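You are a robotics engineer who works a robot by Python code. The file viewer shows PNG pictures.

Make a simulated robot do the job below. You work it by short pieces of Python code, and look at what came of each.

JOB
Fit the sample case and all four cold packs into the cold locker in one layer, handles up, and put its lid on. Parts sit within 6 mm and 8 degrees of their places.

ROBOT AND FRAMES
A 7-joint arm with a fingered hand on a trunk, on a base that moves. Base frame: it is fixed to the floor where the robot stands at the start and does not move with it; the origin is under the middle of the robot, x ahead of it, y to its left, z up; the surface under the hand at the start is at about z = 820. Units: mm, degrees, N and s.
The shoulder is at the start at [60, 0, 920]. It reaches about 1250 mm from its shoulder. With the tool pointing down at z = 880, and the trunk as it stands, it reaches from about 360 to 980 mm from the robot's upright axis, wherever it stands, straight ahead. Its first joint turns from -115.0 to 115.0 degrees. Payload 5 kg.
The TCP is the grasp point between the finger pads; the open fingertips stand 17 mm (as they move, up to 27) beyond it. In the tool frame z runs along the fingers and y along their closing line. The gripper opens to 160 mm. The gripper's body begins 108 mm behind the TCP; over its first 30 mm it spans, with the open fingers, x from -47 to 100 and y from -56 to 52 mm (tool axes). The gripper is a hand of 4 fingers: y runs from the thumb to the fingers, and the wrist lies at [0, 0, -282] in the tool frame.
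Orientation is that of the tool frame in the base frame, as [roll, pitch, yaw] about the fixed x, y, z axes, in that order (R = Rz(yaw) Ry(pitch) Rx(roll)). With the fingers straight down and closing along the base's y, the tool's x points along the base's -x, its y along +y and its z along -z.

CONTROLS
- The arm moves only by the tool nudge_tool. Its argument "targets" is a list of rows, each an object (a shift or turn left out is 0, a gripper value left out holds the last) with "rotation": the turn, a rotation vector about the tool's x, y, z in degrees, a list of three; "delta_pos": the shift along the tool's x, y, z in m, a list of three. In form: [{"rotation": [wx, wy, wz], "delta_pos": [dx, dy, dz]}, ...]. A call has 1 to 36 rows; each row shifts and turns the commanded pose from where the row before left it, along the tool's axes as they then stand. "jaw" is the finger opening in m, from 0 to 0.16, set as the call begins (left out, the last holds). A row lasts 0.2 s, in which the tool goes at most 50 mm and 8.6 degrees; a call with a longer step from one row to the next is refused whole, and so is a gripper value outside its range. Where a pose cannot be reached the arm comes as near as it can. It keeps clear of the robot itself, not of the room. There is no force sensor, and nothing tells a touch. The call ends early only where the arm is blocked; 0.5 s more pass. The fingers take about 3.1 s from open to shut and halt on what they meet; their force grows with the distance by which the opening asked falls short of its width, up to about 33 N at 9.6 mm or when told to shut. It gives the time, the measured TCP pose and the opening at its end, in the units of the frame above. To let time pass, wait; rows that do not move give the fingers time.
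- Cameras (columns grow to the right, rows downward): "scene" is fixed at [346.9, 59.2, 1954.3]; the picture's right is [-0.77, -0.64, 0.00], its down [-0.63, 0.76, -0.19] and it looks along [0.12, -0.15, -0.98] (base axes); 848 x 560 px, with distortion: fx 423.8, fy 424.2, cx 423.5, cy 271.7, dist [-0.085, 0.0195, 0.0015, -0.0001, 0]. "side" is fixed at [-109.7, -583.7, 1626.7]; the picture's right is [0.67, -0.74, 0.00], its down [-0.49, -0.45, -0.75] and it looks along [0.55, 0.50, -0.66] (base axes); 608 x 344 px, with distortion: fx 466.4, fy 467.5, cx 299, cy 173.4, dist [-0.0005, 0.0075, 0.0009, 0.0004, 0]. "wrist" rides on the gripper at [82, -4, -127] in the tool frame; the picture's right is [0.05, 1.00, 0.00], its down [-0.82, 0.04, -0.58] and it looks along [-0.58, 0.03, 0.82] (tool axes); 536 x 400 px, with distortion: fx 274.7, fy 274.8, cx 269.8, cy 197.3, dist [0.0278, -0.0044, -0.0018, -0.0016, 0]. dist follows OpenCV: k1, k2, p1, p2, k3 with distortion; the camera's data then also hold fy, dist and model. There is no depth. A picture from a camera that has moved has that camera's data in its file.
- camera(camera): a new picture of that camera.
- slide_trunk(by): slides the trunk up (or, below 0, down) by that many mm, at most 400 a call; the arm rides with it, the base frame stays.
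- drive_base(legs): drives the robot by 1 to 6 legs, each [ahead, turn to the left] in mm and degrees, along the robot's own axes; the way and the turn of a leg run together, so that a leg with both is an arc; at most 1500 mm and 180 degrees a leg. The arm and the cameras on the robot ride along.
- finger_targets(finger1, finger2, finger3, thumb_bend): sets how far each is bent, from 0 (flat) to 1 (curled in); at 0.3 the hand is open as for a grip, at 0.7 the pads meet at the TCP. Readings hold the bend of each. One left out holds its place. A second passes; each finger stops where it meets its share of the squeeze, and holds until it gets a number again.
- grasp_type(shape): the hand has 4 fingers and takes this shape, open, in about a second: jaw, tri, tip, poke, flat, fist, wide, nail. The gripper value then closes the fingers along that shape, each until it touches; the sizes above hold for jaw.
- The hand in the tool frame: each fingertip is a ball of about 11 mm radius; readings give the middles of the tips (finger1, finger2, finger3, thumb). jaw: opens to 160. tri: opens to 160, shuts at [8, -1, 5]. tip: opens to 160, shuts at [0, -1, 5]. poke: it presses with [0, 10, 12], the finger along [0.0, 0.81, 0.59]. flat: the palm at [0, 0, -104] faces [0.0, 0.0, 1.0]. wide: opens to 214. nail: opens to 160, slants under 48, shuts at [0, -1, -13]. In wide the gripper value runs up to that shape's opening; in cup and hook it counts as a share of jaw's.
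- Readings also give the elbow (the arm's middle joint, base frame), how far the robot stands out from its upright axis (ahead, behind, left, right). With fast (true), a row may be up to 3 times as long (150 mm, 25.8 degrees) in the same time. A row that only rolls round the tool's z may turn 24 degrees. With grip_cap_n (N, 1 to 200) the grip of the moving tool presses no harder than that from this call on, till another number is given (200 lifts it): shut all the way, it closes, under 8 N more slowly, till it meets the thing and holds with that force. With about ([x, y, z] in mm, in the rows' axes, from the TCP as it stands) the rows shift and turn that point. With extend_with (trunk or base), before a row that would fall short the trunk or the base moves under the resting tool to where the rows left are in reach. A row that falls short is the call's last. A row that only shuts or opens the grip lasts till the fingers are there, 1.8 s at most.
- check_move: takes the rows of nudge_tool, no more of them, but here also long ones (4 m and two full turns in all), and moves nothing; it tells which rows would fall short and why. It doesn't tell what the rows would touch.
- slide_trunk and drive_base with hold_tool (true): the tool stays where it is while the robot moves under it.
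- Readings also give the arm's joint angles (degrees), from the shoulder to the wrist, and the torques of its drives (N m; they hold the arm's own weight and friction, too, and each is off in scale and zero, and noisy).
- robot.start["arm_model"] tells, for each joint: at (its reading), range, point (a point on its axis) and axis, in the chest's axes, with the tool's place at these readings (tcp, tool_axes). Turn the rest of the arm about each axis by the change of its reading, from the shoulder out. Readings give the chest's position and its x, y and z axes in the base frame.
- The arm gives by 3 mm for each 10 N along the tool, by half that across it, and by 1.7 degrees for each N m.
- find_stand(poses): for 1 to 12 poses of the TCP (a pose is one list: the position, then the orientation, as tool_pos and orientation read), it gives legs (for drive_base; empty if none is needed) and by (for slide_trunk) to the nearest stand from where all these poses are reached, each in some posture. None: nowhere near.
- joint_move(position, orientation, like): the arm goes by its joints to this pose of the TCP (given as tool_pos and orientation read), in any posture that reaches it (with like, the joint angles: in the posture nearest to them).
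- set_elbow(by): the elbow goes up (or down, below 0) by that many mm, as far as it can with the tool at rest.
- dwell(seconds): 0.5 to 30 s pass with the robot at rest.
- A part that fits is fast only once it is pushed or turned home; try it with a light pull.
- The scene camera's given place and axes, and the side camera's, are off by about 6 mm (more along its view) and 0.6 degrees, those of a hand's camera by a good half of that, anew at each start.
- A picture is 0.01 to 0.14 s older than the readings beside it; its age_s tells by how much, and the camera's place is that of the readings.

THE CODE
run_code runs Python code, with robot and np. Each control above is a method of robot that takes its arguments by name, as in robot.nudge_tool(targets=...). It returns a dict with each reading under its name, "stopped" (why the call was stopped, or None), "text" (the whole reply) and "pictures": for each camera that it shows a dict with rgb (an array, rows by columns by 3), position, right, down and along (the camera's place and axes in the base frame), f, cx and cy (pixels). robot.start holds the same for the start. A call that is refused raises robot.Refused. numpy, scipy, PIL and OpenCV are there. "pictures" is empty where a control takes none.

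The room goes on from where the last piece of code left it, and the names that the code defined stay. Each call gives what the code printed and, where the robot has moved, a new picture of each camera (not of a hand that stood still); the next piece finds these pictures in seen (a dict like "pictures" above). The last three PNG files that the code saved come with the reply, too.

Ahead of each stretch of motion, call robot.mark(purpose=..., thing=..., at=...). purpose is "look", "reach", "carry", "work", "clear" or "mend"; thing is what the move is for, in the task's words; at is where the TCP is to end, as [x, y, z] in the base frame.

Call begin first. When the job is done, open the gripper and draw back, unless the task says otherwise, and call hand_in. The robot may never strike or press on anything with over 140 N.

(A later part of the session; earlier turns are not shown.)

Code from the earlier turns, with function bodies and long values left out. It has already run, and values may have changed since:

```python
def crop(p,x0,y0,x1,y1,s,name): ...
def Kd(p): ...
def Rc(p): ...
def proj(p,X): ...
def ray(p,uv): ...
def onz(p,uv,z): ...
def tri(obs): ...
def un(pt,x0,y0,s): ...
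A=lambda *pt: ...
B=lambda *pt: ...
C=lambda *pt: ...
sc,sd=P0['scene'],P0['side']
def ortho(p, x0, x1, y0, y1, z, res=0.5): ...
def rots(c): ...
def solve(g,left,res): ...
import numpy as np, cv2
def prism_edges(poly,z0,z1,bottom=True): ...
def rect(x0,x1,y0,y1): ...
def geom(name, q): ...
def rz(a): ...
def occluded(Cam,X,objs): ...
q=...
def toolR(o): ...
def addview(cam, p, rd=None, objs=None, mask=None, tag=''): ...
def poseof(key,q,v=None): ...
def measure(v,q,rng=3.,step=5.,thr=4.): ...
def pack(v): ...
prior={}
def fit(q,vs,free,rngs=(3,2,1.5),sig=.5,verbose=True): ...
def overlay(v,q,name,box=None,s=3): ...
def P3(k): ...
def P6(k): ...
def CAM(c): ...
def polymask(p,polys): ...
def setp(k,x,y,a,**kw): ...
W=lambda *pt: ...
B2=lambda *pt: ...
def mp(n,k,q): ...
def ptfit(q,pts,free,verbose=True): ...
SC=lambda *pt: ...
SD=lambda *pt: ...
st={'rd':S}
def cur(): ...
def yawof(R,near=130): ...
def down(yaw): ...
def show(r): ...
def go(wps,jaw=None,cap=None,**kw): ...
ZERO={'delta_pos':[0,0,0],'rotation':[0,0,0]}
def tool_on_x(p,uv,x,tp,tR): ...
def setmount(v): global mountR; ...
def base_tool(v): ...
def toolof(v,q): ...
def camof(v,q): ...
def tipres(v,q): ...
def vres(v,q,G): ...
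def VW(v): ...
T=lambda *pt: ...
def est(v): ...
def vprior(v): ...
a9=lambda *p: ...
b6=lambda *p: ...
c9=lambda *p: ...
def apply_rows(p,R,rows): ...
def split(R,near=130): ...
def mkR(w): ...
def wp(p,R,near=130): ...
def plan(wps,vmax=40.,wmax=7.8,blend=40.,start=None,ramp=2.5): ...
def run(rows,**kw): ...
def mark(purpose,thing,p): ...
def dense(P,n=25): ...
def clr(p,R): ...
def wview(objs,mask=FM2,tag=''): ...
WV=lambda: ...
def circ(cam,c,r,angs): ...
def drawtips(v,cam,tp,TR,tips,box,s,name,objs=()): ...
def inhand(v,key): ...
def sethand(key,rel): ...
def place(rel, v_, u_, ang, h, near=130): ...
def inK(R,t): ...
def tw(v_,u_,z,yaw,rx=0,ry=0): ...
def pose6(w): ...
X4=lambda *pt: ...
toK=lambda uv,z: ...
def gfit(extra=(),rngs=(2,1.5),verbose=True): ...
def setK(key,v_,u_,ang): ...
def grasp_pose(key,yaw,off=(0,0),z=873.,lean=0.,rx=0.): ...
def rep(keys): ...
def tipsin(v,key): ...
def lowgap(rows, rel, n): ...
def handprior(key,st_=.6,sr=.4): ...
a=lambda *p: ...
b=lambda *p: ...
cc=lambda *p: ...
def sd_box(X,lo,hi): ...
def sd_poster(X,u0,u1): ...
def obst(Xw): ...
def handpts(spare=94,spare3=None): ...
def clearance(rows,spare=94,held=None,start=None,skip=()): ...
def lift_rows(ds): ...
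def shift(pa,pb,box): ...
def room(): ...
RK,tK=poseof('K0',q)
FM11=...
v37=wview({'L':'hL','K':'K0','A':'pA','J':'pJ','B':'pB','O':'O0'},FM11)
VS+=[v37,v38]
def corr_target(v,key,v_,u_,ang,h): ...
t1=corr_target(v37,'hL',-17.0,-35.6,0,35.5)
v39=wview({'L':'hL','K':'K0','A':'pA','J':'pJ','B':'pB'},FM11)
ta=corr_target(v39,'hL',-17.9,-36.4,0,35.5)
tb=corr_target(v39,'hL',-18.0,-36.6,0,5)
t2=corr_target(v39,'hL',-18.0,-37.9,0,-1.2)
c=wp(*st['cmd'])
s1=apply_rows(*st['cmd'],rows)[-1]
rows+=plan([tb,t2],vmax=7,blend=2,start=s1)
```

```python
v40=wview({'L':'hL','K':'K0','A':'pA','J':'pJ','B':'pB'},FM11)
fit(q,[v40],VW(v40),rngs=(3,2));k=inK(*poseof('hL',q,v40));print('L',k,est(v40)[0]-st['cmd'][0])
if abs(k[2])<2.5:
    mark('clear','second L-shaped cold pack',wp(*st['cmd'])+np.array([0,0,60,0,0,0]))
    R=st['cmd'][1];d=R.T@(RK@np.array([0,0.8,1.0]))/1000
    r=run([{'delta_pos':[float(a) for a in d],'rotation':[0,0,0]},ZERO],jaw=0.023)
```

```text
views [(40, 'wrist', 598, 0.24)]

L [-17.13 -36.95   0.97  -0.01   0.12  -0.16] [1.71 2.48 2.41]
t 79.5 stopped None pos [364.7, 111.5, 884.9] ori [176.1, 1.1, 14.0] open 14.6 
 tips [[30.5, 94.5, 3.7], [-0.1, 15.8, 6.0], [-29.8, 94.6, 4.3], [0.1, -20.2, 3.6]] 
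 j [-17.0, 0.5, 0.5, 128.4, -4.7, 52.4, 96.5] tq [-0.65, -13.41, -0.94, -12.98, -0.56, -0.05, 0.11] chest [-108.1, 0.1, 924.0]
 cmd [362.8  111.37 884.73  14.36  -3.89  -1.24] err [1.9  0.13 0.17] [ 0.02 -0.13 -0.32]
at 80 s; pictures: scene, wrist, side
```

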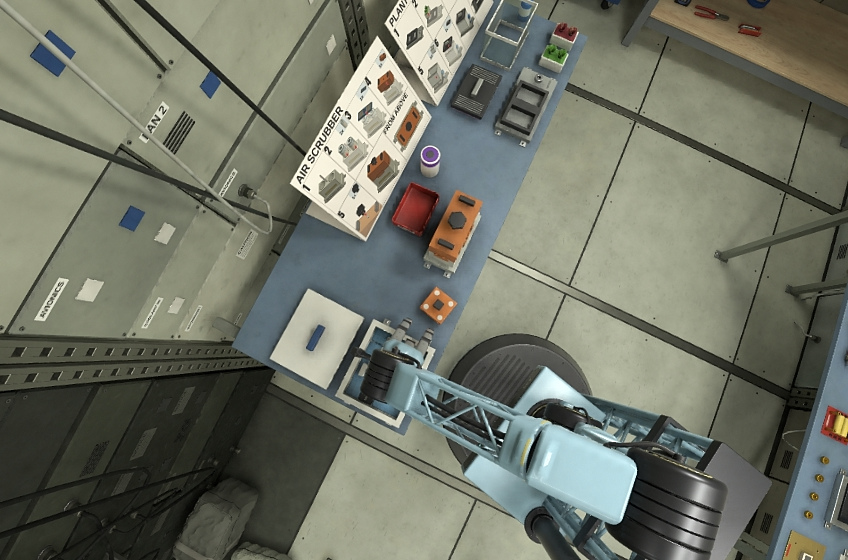

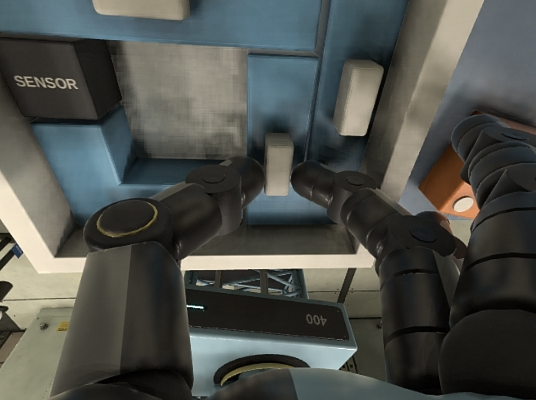

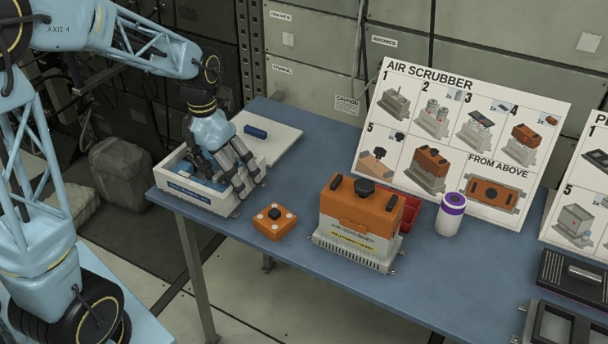

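```python
setK('pL',-17.1,-37,0)
v41=wview({'L':'pL','K':'K0','A':'pA','J':'pJ','B':'pB'},FM11)
fit(q,[v41],VW(v41)+P3('pL'),rngs=(3,2));VS.append(v41);gfit(verbose=False);room()
overlay(v41,q,'a.png',(0,0,420,280),4)
RK,tK=poseof('K0',q)
c=wp(*st['cmd'])
g=grasp_pose('O0',q['O0_a']+90);hv=g.copy();hv[2]=903
pre=lift_rows([5,11]);s0=apply_rows(*st['cmd'],pre)[-1]
wps=[np.r_[c[:2],945,c[3]+4,c[4:]*.5],np.r_[g[0]-2,g[1]+25,950,g[3]-10,0,0],hv]
rows=pre+plan(wps,blend=[20,30],vmax=36,start=s0);cl=clearance(rows,spare=124);print(len(rows),cl,clearance(rows,spare=94))
s1=apply_rows(*st['cmd'],rows)[-1];print(clearance(plan([g],start=s1),spare=124,start=s1))
ck=robot.check_move(targets=rows)['text'];print(ck)
```

```text
views [(41, 'wrist', 593, 0.23)]
pL_x=370.87(0.1), pL_y=114.44(0.1), pL_a=13.83(0.2)
A [54.41 19.1  90.24] [[71.7, -51.7], [71.1, 90.0], [37.1, 89.9], [37.7, -51.8]]
J [-55.3   35.88 -89.84] [[-72.5, 88.8], [-72.2, -17.1], [-38.1, -17.0], [-38.3, 54.8], [-2.4, 54.9], [-2.5, 88.9]]
B [ 19.26 -72.75   0.1 ] [[-33.6, -89.9], [72.2, -89.7], [72.2, -55.6], [-33.7, -55.8]]
L [-18.24 -36.97   0.12] [[-71.2, -20.1], [34.6, -19.9], [34.7, -53.9], [-37.1, -54.0], [-37.0, -89.9], [-71.0, -90.0]]
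walls 72.55081220378563 90.52002854992368 sensor 1.0939155495420607 35.82872364635228 55.00221818439604
15 {'scrub': (35, 14), 'locker': (1, 0)} {'scrub': (35, 14), 'locker': (1, 0)}
{'scrub': (31, 1)}
every row is in reach
fingertips at the last pose, as now bent (base frame): [[484.0, -28.0, 901.0], [405.0, -59.0, 898.0], [484.0, -88.0, 901.0], [366.0, -59.0, 900.0]]
at 80 s; pictures: scene, wrist, side, a.png
```

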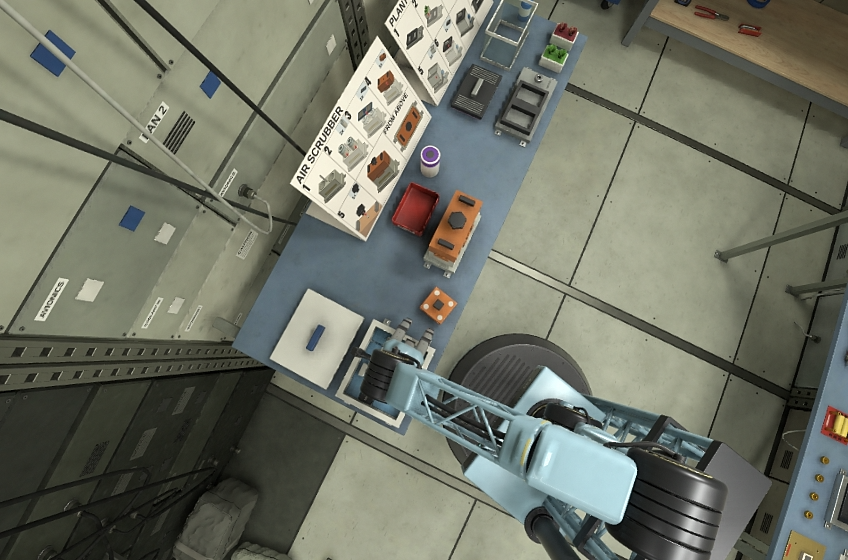

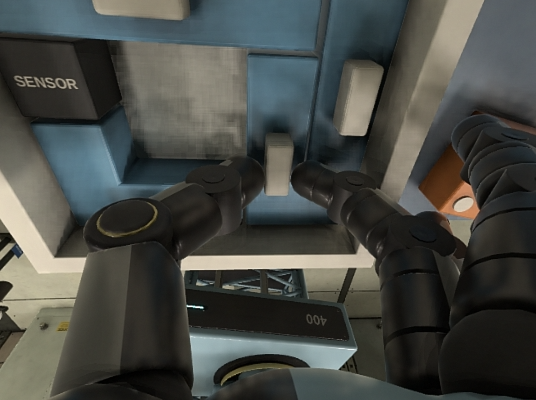

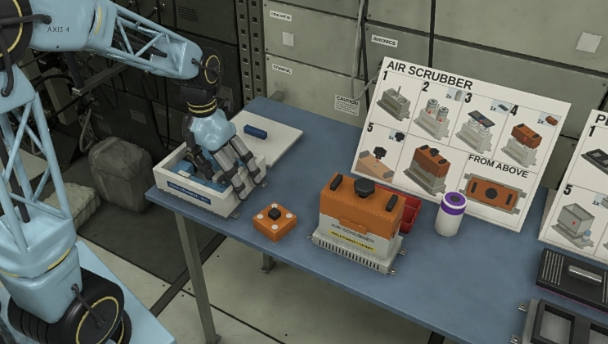

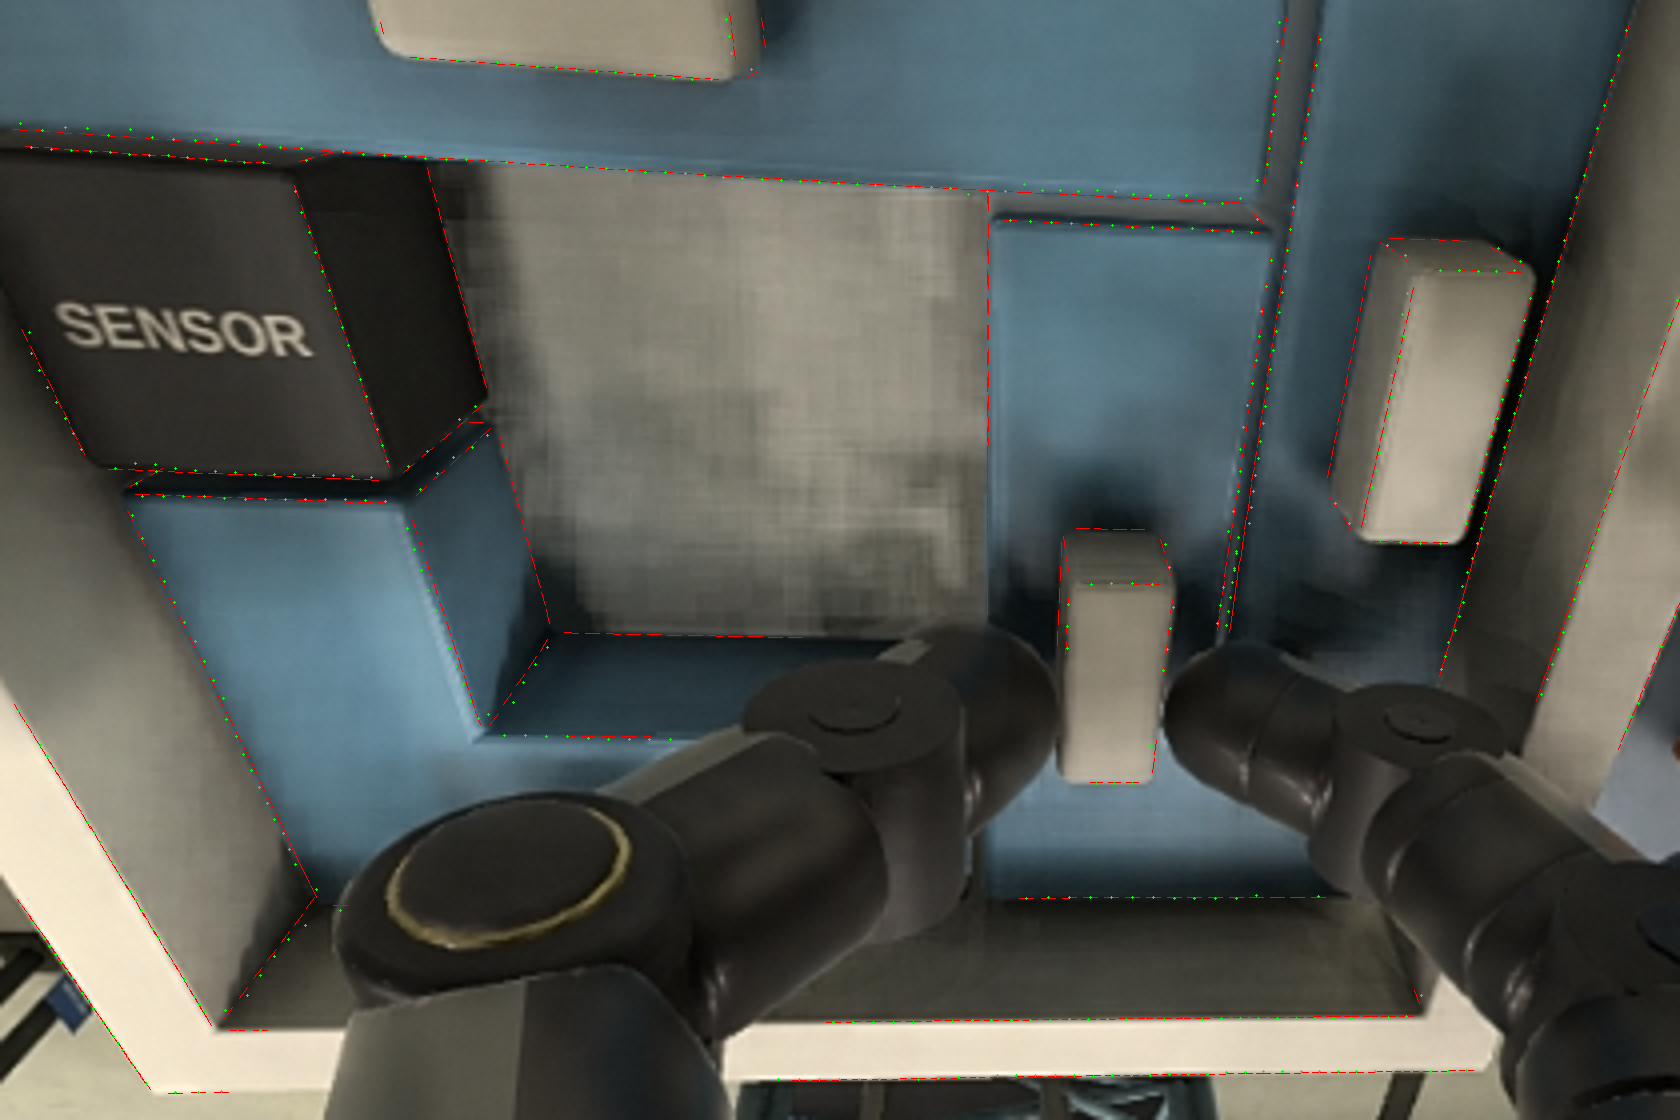

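```python
mark('reach','sample case',g);r=run(rows,jaw=0.034)
```

```text
t 83.2 stopped None pos [385.8, -58.5, 902.8] ori [179.8, -0.2, 90.7] open 35.7 
 tips [[30.2, 125.4, -15.0], [-0.6, 27.9, 4.8], [-29.8, 124.3, -14.7], [0.2, -28.9, 3.8]] 
 j [-8.6, -0.4, -16.6, 126.7, 0.1, 53.3, -8.7] tq [-0.73, -13.48, -0.71, -14.36, 0.0, -0.22, -0.07] chest [-108.1, -0.0, 924.1]
 cmd [387.05 -60.06 903.    90.94   0.    -0.  ] err [-1.25  1.56 -0.2 ] [ 0.2  -0.2  -0.24]
at 83 s; pictures: scene, wrist, side
```

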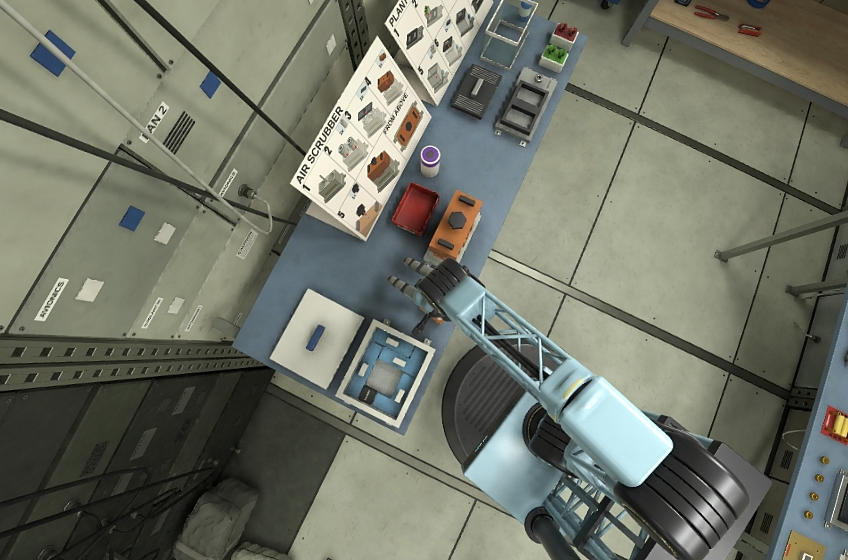

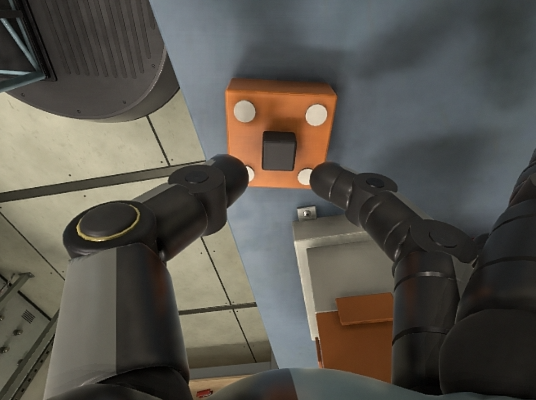

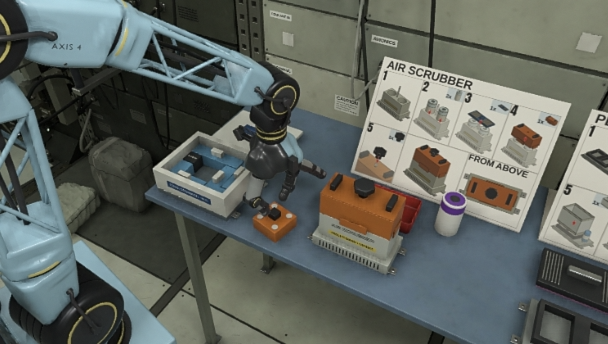

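```python
FM12=[[(0,400),(50,260),(58,235),(78,205),(130,198),(163,178),(170,163),(212,151),(238,152),(252,175),(245,200),(228,228),(172,265),(205,400)],[(305,180),(320,158),(346,160),(398,175),(476,222),(500,175),(536,130),(536,400),(385,400),(388,265),(342,215)],[(180,400),(260,362),(400,375),(400,400)]]
v42=wview({'O':'O0'},FM12);v42['use']=('b',)
fit(q,[v42],VW(v42),rngs=(3,2));VS.append(v42);gfit(verbose=False)
rep(P3('O0')+['zt','H','HO','kw','kh']);print(tipsin(v42,'O0'),est(v42)[0],v42['tp'],v42['tp_cam'])
overlay(v42,q,'a.png',(190,60,370,210),6)
```

```text
views [(42, 'wrist', 98, 0.21)]

{'O0_x': 385.99, 'O0_y': -59.95, 'O0_a': 0.75, 'zt': 820.65, 'H': 32.06, 'HO': 32.29, 'kw': 21.18, 'kh': 17.51}
[[ 27.42  -0.54  78.22]
 [-29.38   0.22  79.01]] [385.49 -59.93 903.57] [385.8 -58.5 902.8] [385.33 -58.67 902.85]
at 83 s; pictures: a.png
```

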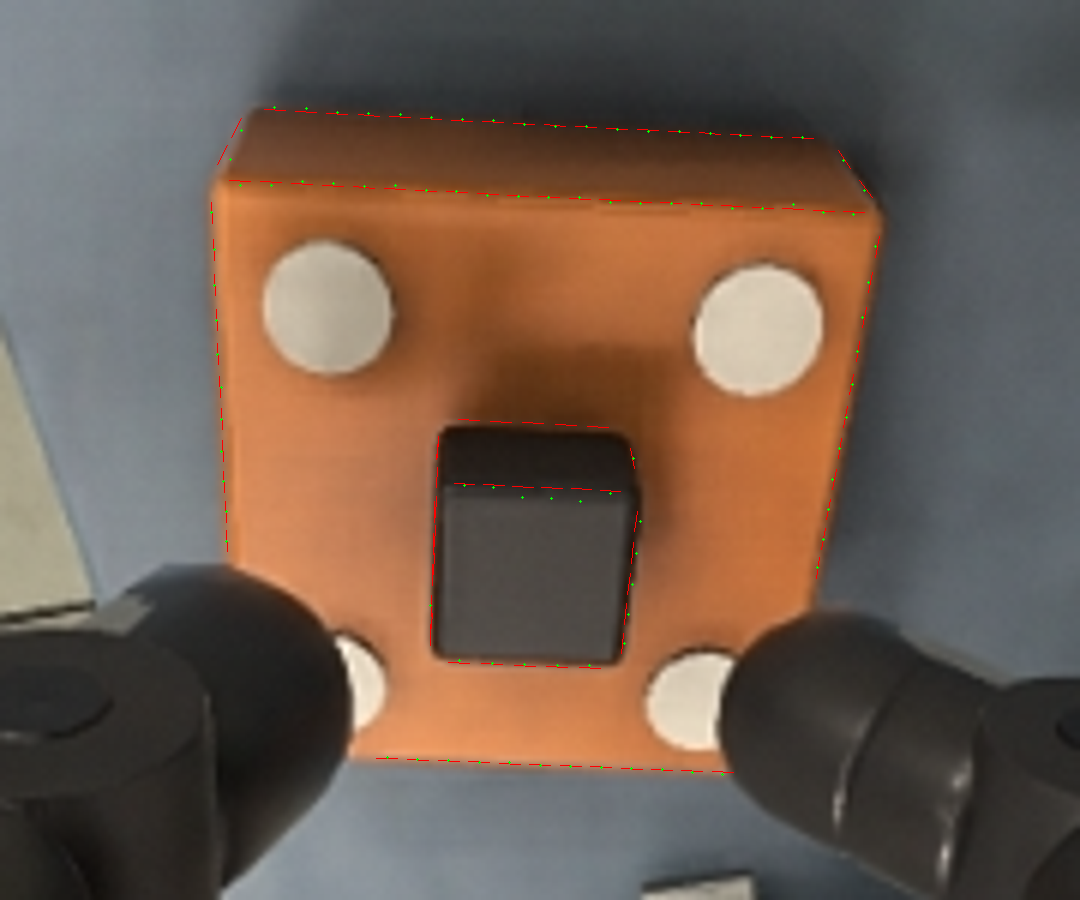

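```python
g=grasp_pose('O0',q['O0_a']+90.2,z=871.8);bias=est(v42)[0]-st['cmd'][0];g[:2]-=bias[:2]*0.6;print(g,bias)
mark('reach','sample case',g)
r=go([g],vmax=12)
```

```text
[387.93 -60.01 871.8   90.95   0.     0.  ] [-1.56  0.14  0.57]
5 rows
t 84.7 stopped None pos [389.0, -59.4, 872.7] ori [179.8, -0.1, 90.7] open 35.7 
 tips [[30.2, 125.4, -15.0], [-0.6, 27.9, 4.8], [-29.8, 124.3, -14.7], [0.2, -28.9, 3.8]] 
 j [-8.2, 2.2, -16.7, 128.4, 1.0, 49.2, -9.6] tq [-0.77, -14.09, -0.56, -13.28, -0.11, -0.24, 0.06] chest [-108.1, -0.0, 924.1]
 cmd [387.93 -60.01 871.8   90.95   0.    -0.  ] err [1.07 0.61 0.9 ] [ 0.1  -0.2  -0.25]
at 85 s; pictures: scene, wrist, side
```

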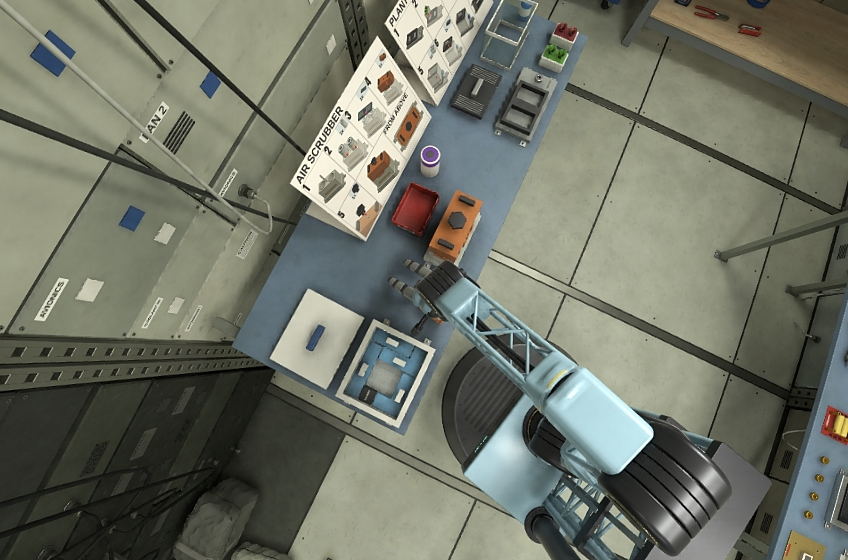

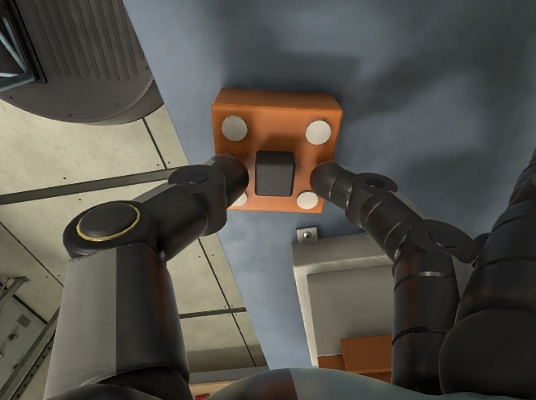

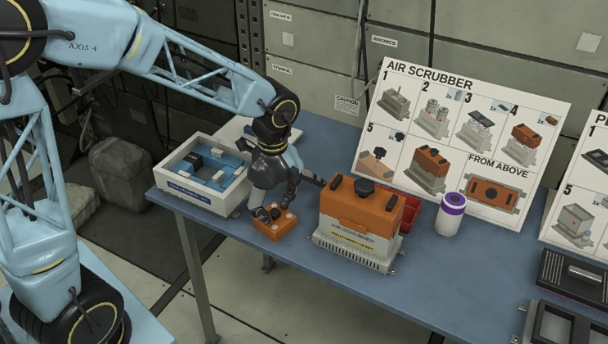

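```python
r=run([ZERO]*4,jaw=0.011,grip_cap_n=30);print(r['bend'])
```

```text
t 86.6 stopped None pos [389.1, -59.5, 872.5] ori [179.8, -0.1, 90.7] open 22.0 
 tips [[29.6, 106.6, -0.4], [0.5, 17.1, 4.6], [-30.5, 97.9, 3.4], [0.0, -21.4, 3.1]] 
 j [-8.2, 2.2, -16.7, 128.5, 1.0, 49.1, -9.6] tq [-0.98, -14.57, -0.73, -13.61, 0.02, -0.19, 0.05] chest [-108.1, -0.0, 924.1]
 cmd [387.93 -60.01 871.8   90.95   0.    -0.  ] err [1.17 0.51 0.7 ] [ 0.1  -0.2  -0.25]
[0.17, 0.67, 0.24, 0.65]
at 87 s; pictures: scene, wrist, side
```

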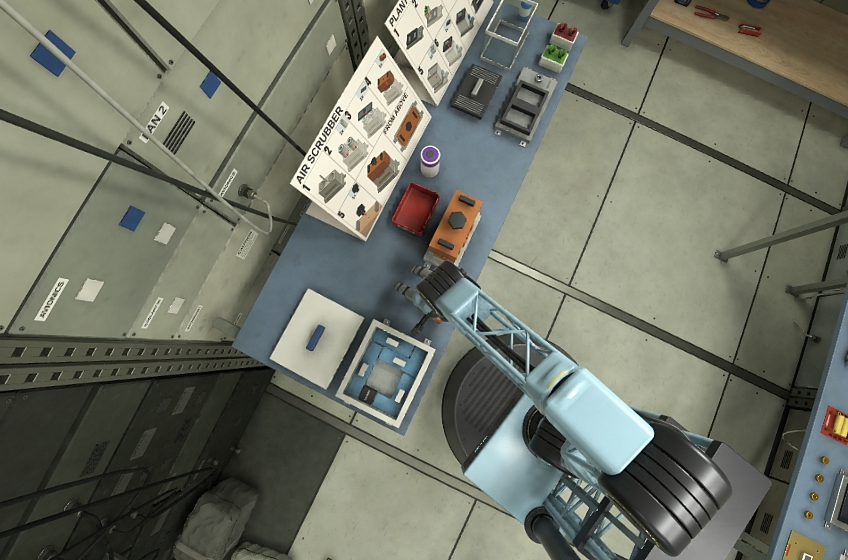

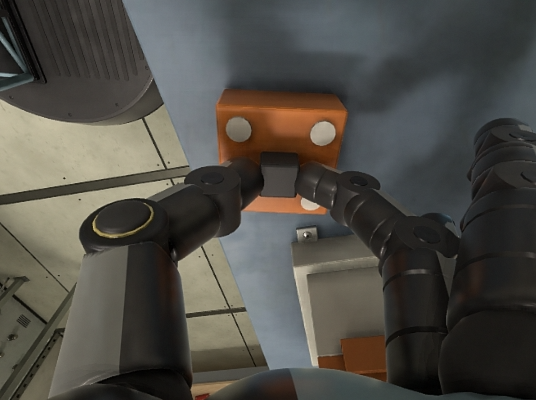

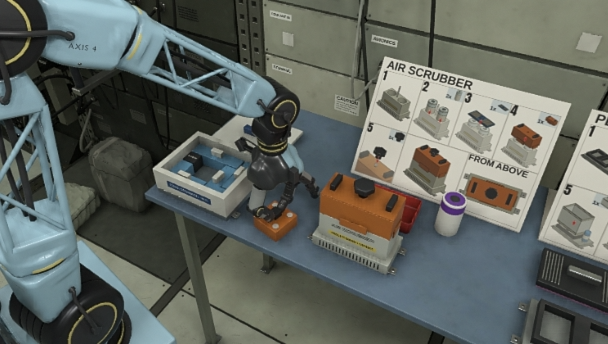

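```python
FM13=[[(0,400),(60,260),(75,230),(92,200),(147,194),(178,176),(186,162),(225,152),(250,153),(268,174),(262,200),(243,228),(185,265),(210,400)],[(291,180),(303,158),(330,158),(382,173),(448,212),(440,135),(455,110),(536,110),(536,400),(375,400),(376,265),(327,213)],[(180,400),(260,362),(400,375),(400,400)]]
v43=wview({'O':'O1'},FM13);v43['use']=('b',)
for k in 'xya': q['O1_'+k]=q['O0_'+k]
q['O1_x']+=2.2
fit(q,[v43],VW(v43)+P3('O1'),rngs=(3,2,1.5));print(tipsin(v43,'O1'))
relO=inhand(v43,'O1');sethand('hO',relO);rep(P6('hO'))
h=place(relO,-0.8,17.2,0,39);print(h)
c=wp(*st['cmd'])
wps=[np.r_[c[0],c[1]+6,968,c[3]+1,0,0],np.r_[h[0],h[1]-6,975,h[3]-1,h[4:]],h]
rows=plan(wps,blend=[40,22],vmax=30,ramp=3);cl=clearance(rows,held=('O',relO));print(len(rows),cl)
print([inK(R@relO[0],p+R@relO[1])[:3].round(0).tolist() for p,R in apply_rows(*st['cmd'],rows)[-6:]])
ck=robot.check_move(targets=rows)['text'];print(ck)
if ck.startswith('every') and cl['held locker'][0]>9:
    mark('carry','sample case',place(relO,0,18,0,0));r=run(rows)
    r=robot.finger_targets(finger1=0.0,finger3=0.0);st['rd']=r;show(r);print(r['bend'])
```

```text
views [(43, 'wrist', 92, 0.24)]
O1_x=389.48(0.6), O1_y=-59.08(0.6), O1_a=0.88(0.2)
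[[ 17.31   0.13  46.67]
 [-21.2   -0.26  47.98]]
{'hO_x': 0.28, 'hO_y': 0.44, 'hO_a': -89.83, 'hO_z': -51.18, 'hO_rx': -0.05, 'hO_ry': 0.28}
[375.35 170.96 924.97 103.48  -0.28   0.05]
14 {'scrub': (18, 0), 'locker': (13, 13), 'held scrub': (32, 0), 'held locker': (25, 5)}
[[-15.0, -60.0, 87.0], [-10.0, -31.0, 88.0], [-5.0, -3.0, 88.0], [-2.0, 14.0, 68.0], [-1.0, 16.0, 49.0], [-1.0, 17.0, 39.0]]
every row is in reach
fingertips at the last pose, as now bent (base frame): [[473.0, 225.0, 927.0], [394.0, 176.0, 921.0], [479.0, 165.0, 924.0], [356.0, 167.0, 923.0]]
t 89.8 stopped None pos [378.4, 174.0, 924.2] ori [179.3, -0.1, 102.9] open 21.9 
 tips [[29.6, 106.6, -0.4], [0.5, 17.1, 4.6], [-30.1, 94.9, 5.2], [-0.1, -20.1, 3.2]] 
 j [-27.0, 0.6, -5.1, 122.7, 0.0, 56.1, 9.2] tq [-0.68, -15.99, -0.04, -14.99, 0.0, -0.18, -0.03] chest [-108.0, 0.1, 923.8]
 cmd [375.35 170.96 924.97 103.48  -0.28   0.05] err [ 3.05  3.04 -0.77] [ 0.15 -0.4  -0.59]
t 90.7 stopped None pos [378.3, 173.8, 924.4] ori [179.3, -0.1, 102.8] open 134.6 
 tips [[30.1, 124.8, -14.7], [0.5, 17.1, 4.6], [-30.3, 125.7, -15.9], [-0.1, -20.1, 3.2]] 
 j [-27.0, 0.5, -5.1, 122.7, 0.0, 56.0, 9.2] tq [-0.52, -15.17, -0.61, -15.02, -0.03, -0.21, 0.0] chest [-108.1, 0.1, 923.8]
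[0.01, 0.67, 0.0, 0.65]
at 91 s; pictures: scene, wrist, side
```

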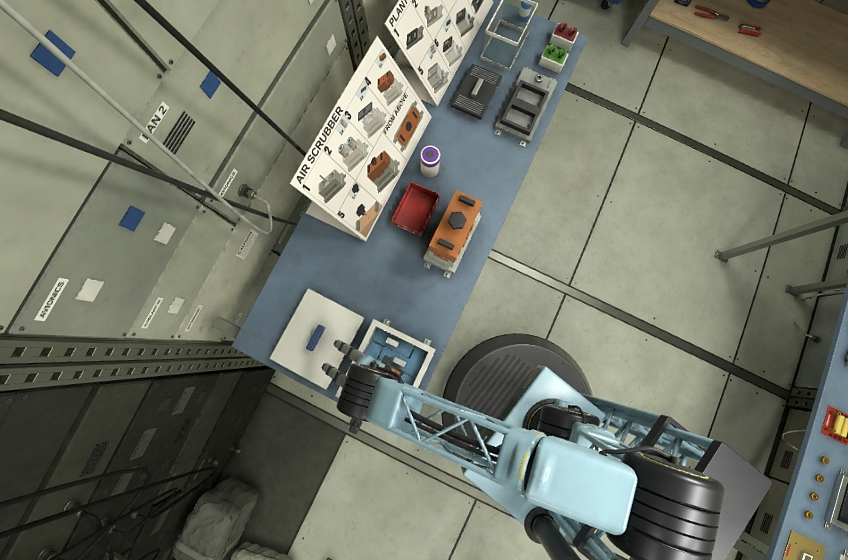

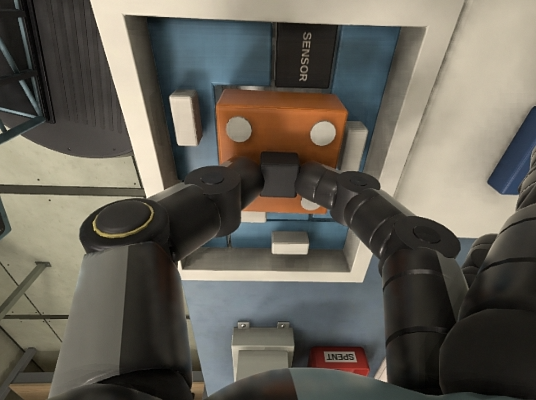

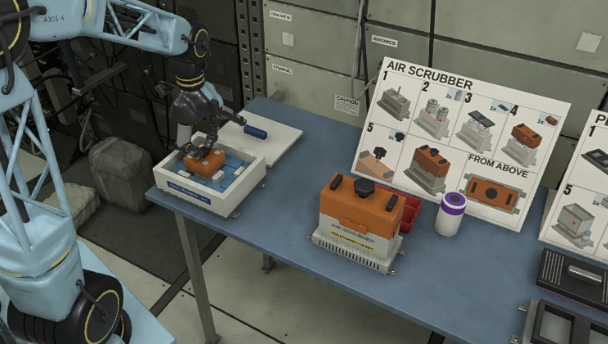

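```python
FM14=[FM13[0],[(291,180),(303,158),(330,158),(382,173),(460,215),(490,215),(515,160),(536,140),(536,400),(375,400),(376,265),(327,213)],FM13[2]]
v44=wview({'O':'hO','K':'K0','A':'pA','J':'pJ','B':'pB','L':'pL','D':'D0'},FM14);handprior('hO',.7,.7)
fit(q,[v44],VW(v44)+P6('hO'),rngs=(3,2));VS.append(v44);gfit(verbose=False)
print('O',inK(*poseof('hO',q,v44)),est(v44)[0]-st['cmd'][0]);rep(P6('hO'));room()
overlay(v44,q,'a.png',(100,0,440,290),4)
```

```text
views [(44, 'wrist', 516, 0.21)]
hO_x=0.57(0.1), hO_y=0.41(0.3), hO_a=-89.90(0.2), hO_z=-50.87(0.2), hO_rx=0.34(0.1), hO_ry=0.31(0.4)
O [ 3.69 18.8  38.36 -0.77  0.29 -0.33] [ 3.55  2.34 -0.66]
{'hO_x': 0.49, 'hO_y': 0.33, 'hO_a': -89.89, 'hO_z': -51.13, 'hO_rx': 0.25, 'hO_ry': 0.33}
A [54.38 19.11 90.23] [[71.7, -51.7], [71.1, 90.1], [37.1, 89.9], [37.7, -51.8]]
J [-55.29  36.   -89.76] [[-72.5, 88.8], [-72.1, -17.0], [-38.1, -16.8], [-38.4, 55.0], [-2.5, 55.2], [-2.6, 89.1]]
B [ 19.26 -72.76   0.11] [[-33.6, -89.9], [72.2, -89.6], [72.1, -55.7], [-33.7, -55.9]]
L [-18.23 -37.01   0.13] [[-71.2, -20.2], [34.6, -19.9], [34.7, -53.9], [-37.1, -54.0], [-37.0, -90.0], [-71.0, -90.1]]
walls 72.59230583497536 90.54387322478712 sensor 1.078821212191567 35.81096254366136 55.00762730352557
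at 91 s; pictures: a.png
```

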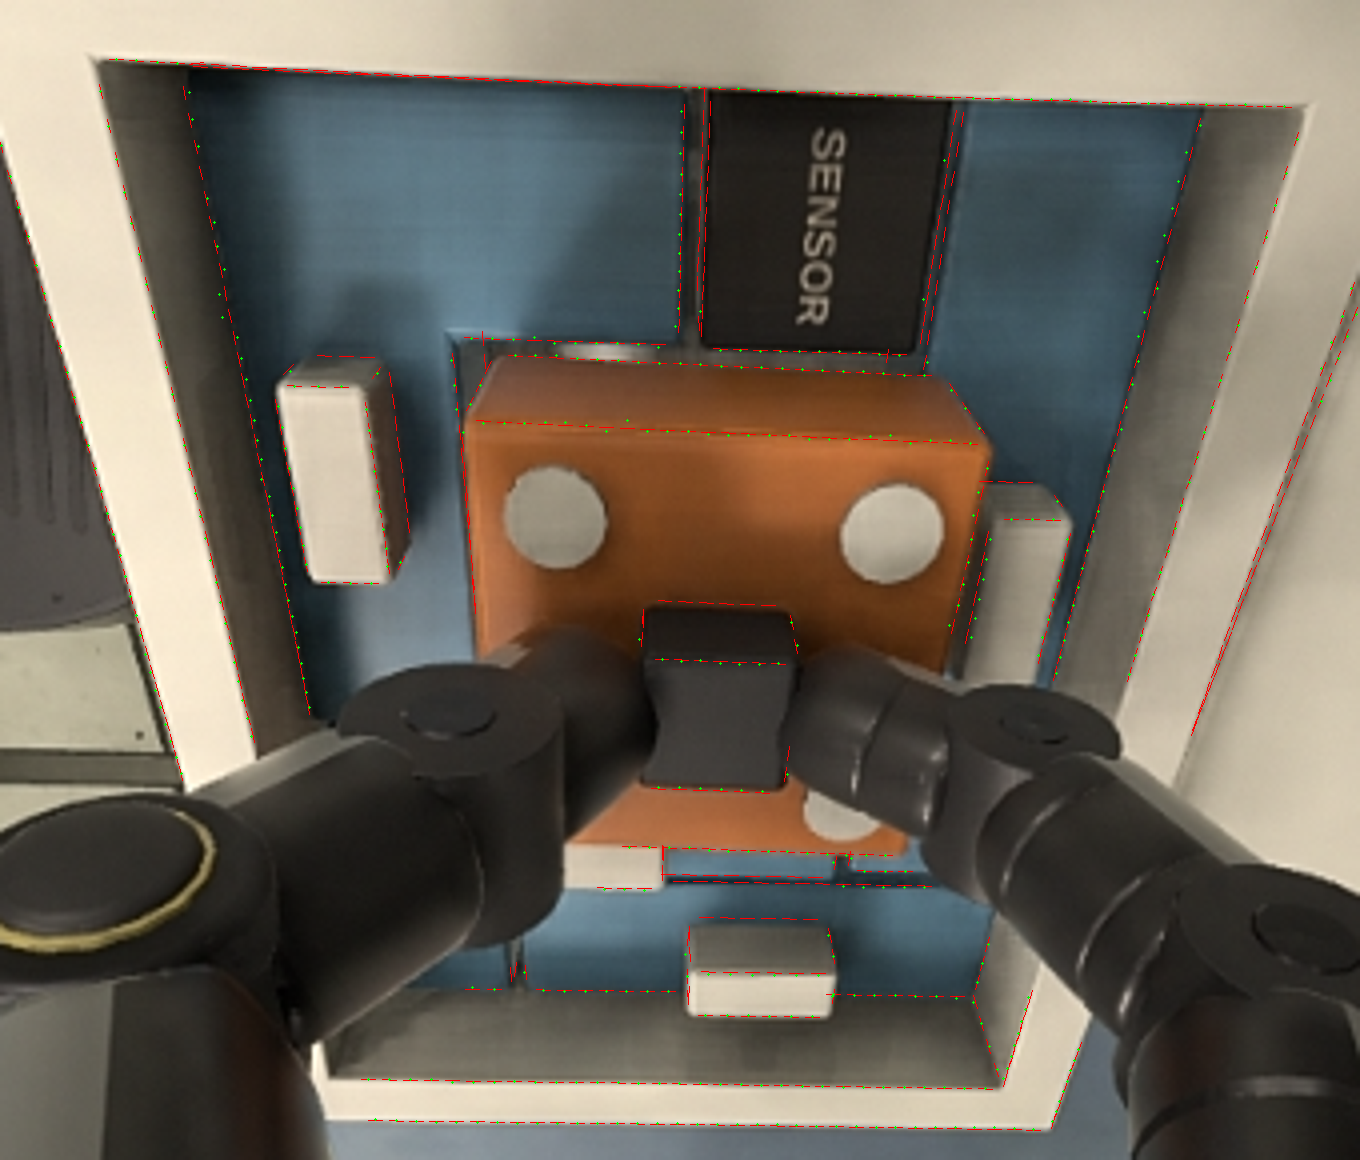

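```python
t1=corr_target(v44,'hO',0.1,17.8,0,35);print(t1)
r=go([t1],vmax=4)
```

```text
[372.33 169.47 921.62 104.25   0.05  -0.24]
3 rows
t 91.8 stopped None pos [374.6, 170.7, 922.7] ori [179.7, 0.1, 103.7] open 136.3 
 tips [[30.1, 126.4, -16.1], [0.5, 17.1, 4.6], [-30.3, 125.7, -15.9], [-0.1, -20.1, 3.2]] 
 j [-27.0, 0.5, -5.0, 123.0, -0.2, 56.3, 8.5] tq [-0.82, -14.92, -0.24, -15.25, -0.04, -0.24, -0.03] chest [-108.1, -0.0, 923.8]
 cmd [372.33 169.47 921.62 104.25   0.05  -0.24] err [2.27 1.23 1.08] [ 0.22 -0.31 -0.55]
at 92 s; pictures: scene, wrist, side
```

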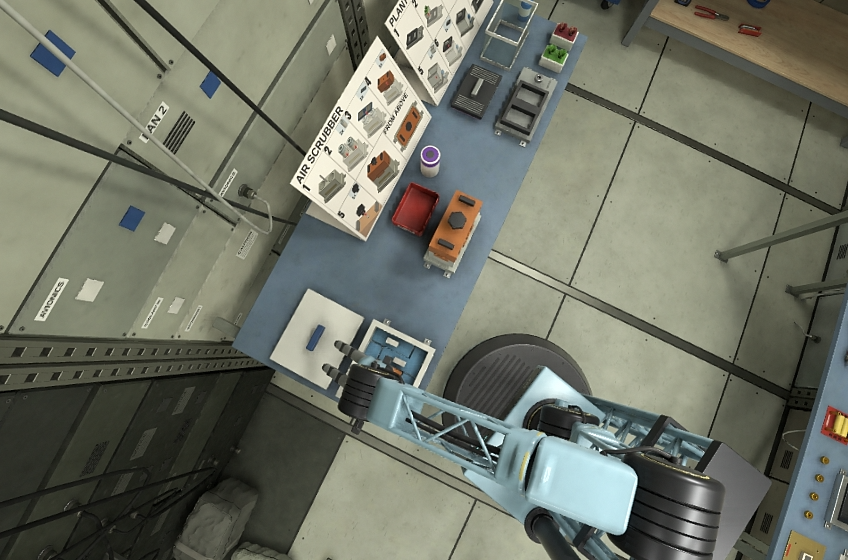

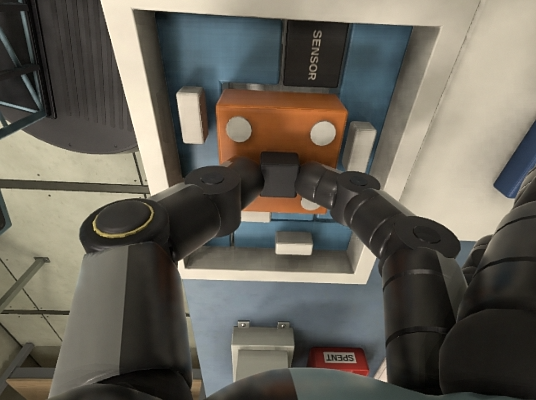

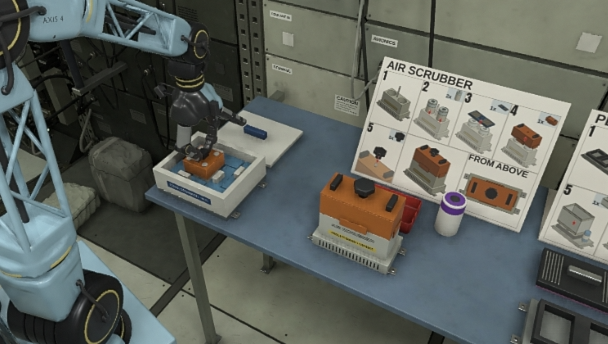

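```python
v45=wview({'O':'hO','K':'K0','A':'pA','J':'pJ','B':'pB','L':'pL','D':'D0'},FM14)
fit(q,[v45],VW(v45),rngs=(3,2));VS.append(v45)
k=inK(*poseof('hO',q,v45));print('O',k,est(v45)[0]-st['cmd'][0])
if abs(k[0]+0.45)<1.6 and abs(k[1]-17.5)<1.6:
    ta=corr_target(v45,'hO',-0.6,17.4,0,33.5);t2=corr_target(v45,'hO',-0.5,17.5,0,-0.5)
    r=go([ta,t2],vmax=8,blend=1)
```

```text
views [(45, 'wrist', 530, 0.21)]

O [-0.7  17.29 36.69  0.07  0.09  0.12] [3.01 1.61 1.03]
7 rows
t 93.5 stopped None pos [375.6, 169.8, 885.4] ori [179.8, 0.1, 103.7] open 136.3 
 tips [[30.1, 126.4, -16.1], [0.5, 17.1, 4.6], [-30.3, 125.7, -15.9], [-0.1, -20.1, 3.2]] 
 j [-26.7, 2.8, -5.0, 125.7, 0.1, 51.3, 8.1] tq [-0.86, -14.78, -0.34, -14.09, 0.01, -0.3, 0.01] chest [-108.2, -0.0, 923.9]
 cmd [372.36 169.77 884.43 104.18  -0.07  -0.33] err [3.24 0.03 0.97] [ 0.26 -0.07 -0.48]
at 94 s; pictures: scene, wrist, side
```

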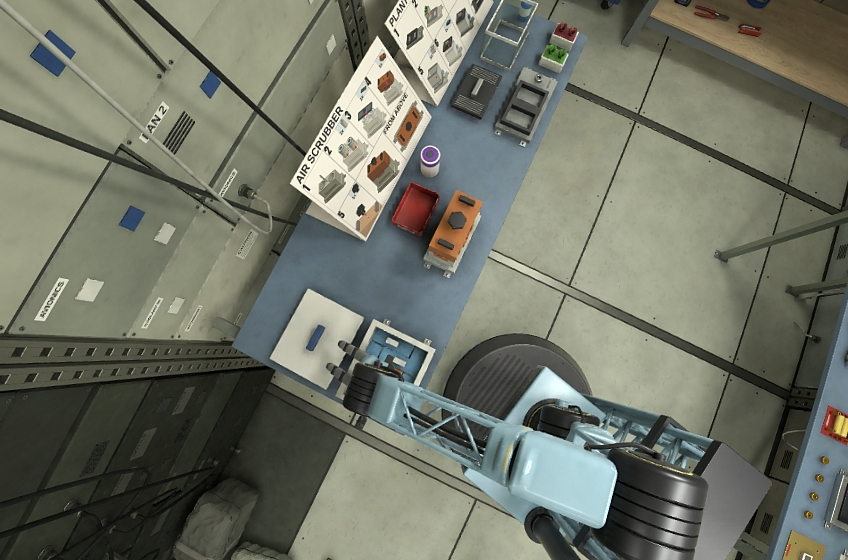

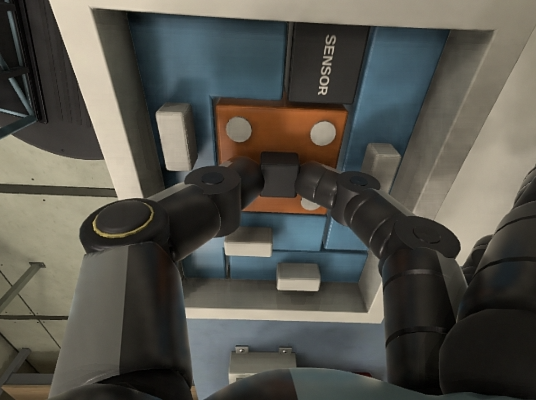

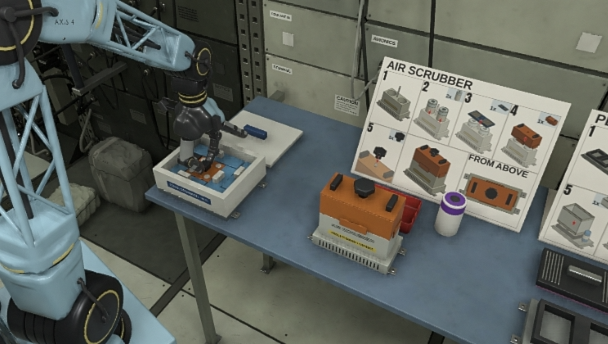

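```python
v46=wview({'O':'hO','K':'K0','A':'pA','J':'pJ','B':'pB','L':'pL'},FM14)
fit(q,[v46],VW(v46),rngs=(3,2));k=inK(*poseof('hO',q,v46));print('O',k,est(v46)[0]-st['cmd'][0])
c=wp(*st['cmd']);up=np.r_[c[:2]+(RK@np.array([14,0,0]))[:2],945,103.2,0,0]
if abs(k[2])<2:
    mark('clear','sample case',up)
    pre=[ZERO]*4+lift_rows([5,11]);s0=apply_rows(*st['cmd'],pre)[-1]
    r=run(pre+plan([np.r_[c[:2],925,c[3:]],up],vmax=22,blend=12,start=s0,ramp=1.5),jaw=0.033)
```

```text
views [(46, 'wrist', 577, 0.25)]

O [-1.57 16.15 -0.43  0.08  0.08  0.26] [2.54 0.03 1.09]
t 96.8 stopped None pos [389.0, 173.1, 944.6] ori [179.5, 0.1, 102.9] open 33.1 
 tips [[29.9, 125.2, -14.7], [0.2, 26.3, 5.9], [-29.7, 125.5, -15.6], [-0.3, -29.6, 3.4]] 
 j [-26.4, 0.4, -4.8, 119.8, -0.2, 59.3, 9.0] tq [-0.47, -15.3, -0.33, -14.68, -0.02, -0.26, 0.0] chest [-108.1, 0.1, 923.8]
 cmd [385.96 173.08 945.   103.2    0.     0.  ] err [ 3.04  0.02 -0.4 ] [ 0.02 -0.51 -0.3 ]
at 97 s; pictures: scene, wrist, side
```

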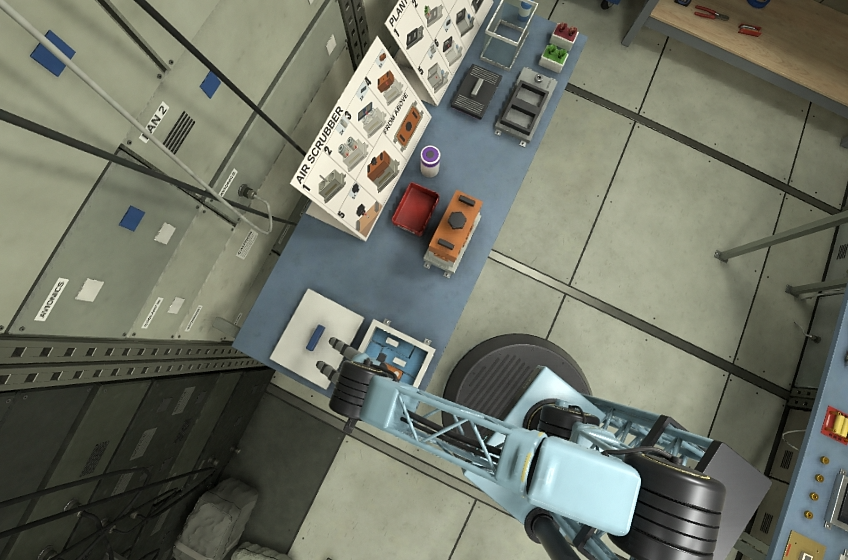

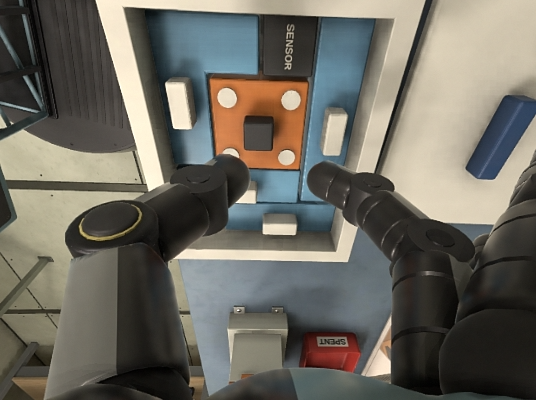

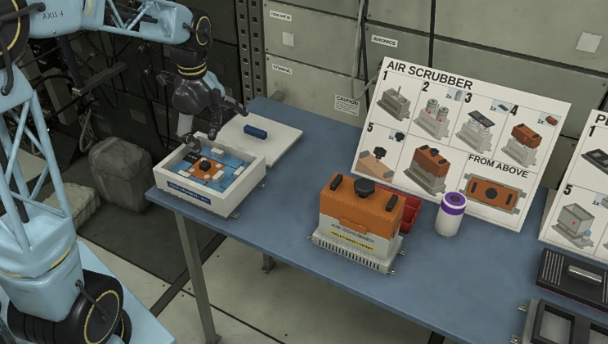

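```python
setK('pO',-1.5,16.2,0)
objs={'O':'pO','K':'K0','A':'pA','J':'pJ','B':'pB','L':'pL','D':'D0'}
v47=wview(objs,FM12)
v48=addview('side',seen['side'],st['rd'],objs,polymask(sd,[[(160,60),(250,60),(252,120),(222,125),(216,142),(200,152),(175,145)]]))
fit(q,[v47],VW(v47)+P3('pO'),rngs=(3,2),verbose=False);VS+=[v47,v48];gfit(verbose=False)
nom={'A':(54,18,90),'J':(-54,36,-90),'B':(18,-72,0),'L':(-18,-36,0),'O':(0,18,0)}
qq=dict(q)
for n in nom:
    for k in ('z','rx','ry'): prior['p%s_%s'%(n,k)]=(0,5.)
fit(qq,[v47,v48],sum([P6('p'+n) for n in nom],[]),rngs=(2,1.5),verbose=False)
for n in nom: print(n,'off place (v,u,deg)',inK(*poseof('p'+n,q))[[0,1,3]]-nom[n],' free fit',inK(*poseof('p'+n,qq)))
rep(P3('D0')+['Dv','Du','Dz1','Dhw','Dhl','Dhh','Kh','Kv','Ku','Kt','zt'])
overlay(v47,q,'a.png',(100,0,536,280),3);crop(seen['side'],140,100,320,230,8,'b.png')
```

```text
A off place (v,u,deg) [0.41 1.1  0.21]  free fit [55.43 18.7  -0.56 90.12 -1.22  0.73]
J off place (v,u,deg) [-1.23  0.01  0.22]  free fit [-55.33  35.49  -0.73 -89.88   0.11  -0.64]
B off place (v,u,deg) [ 1.28 -0.78  0.11]  free fit [ 19.64 -72.78  -0.01   0.49   0.1   -0.6 ]
L off place (v,u,deg) [-0.2  -1.06  0.15]  free fit [-18.28 -37.48  -0.22   0.23  -0.51  -0.34]
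O off place (v,u,deg) [-1.1  -1.81  0.4 ]  free fit [-0.87 15.87  0.36  0.31 -0.56 -0.25]
{'D0_x': 578.39, 'D0_y': 207.95, 'D0_a': 12.5, 'Dv': 171.88, 'Du': 207.4, 'Dz1': 16.88, 'Dhw': 18.05, 'Dhl': 68.58, 'Dhh': 20.39, 'Kh': 73.06, 'Kv': 145.22, 'Ku': 181.12, 'Kt': 13.62, 'zt': 820.56}
at 97 s; pictures: a.png, b.png
```

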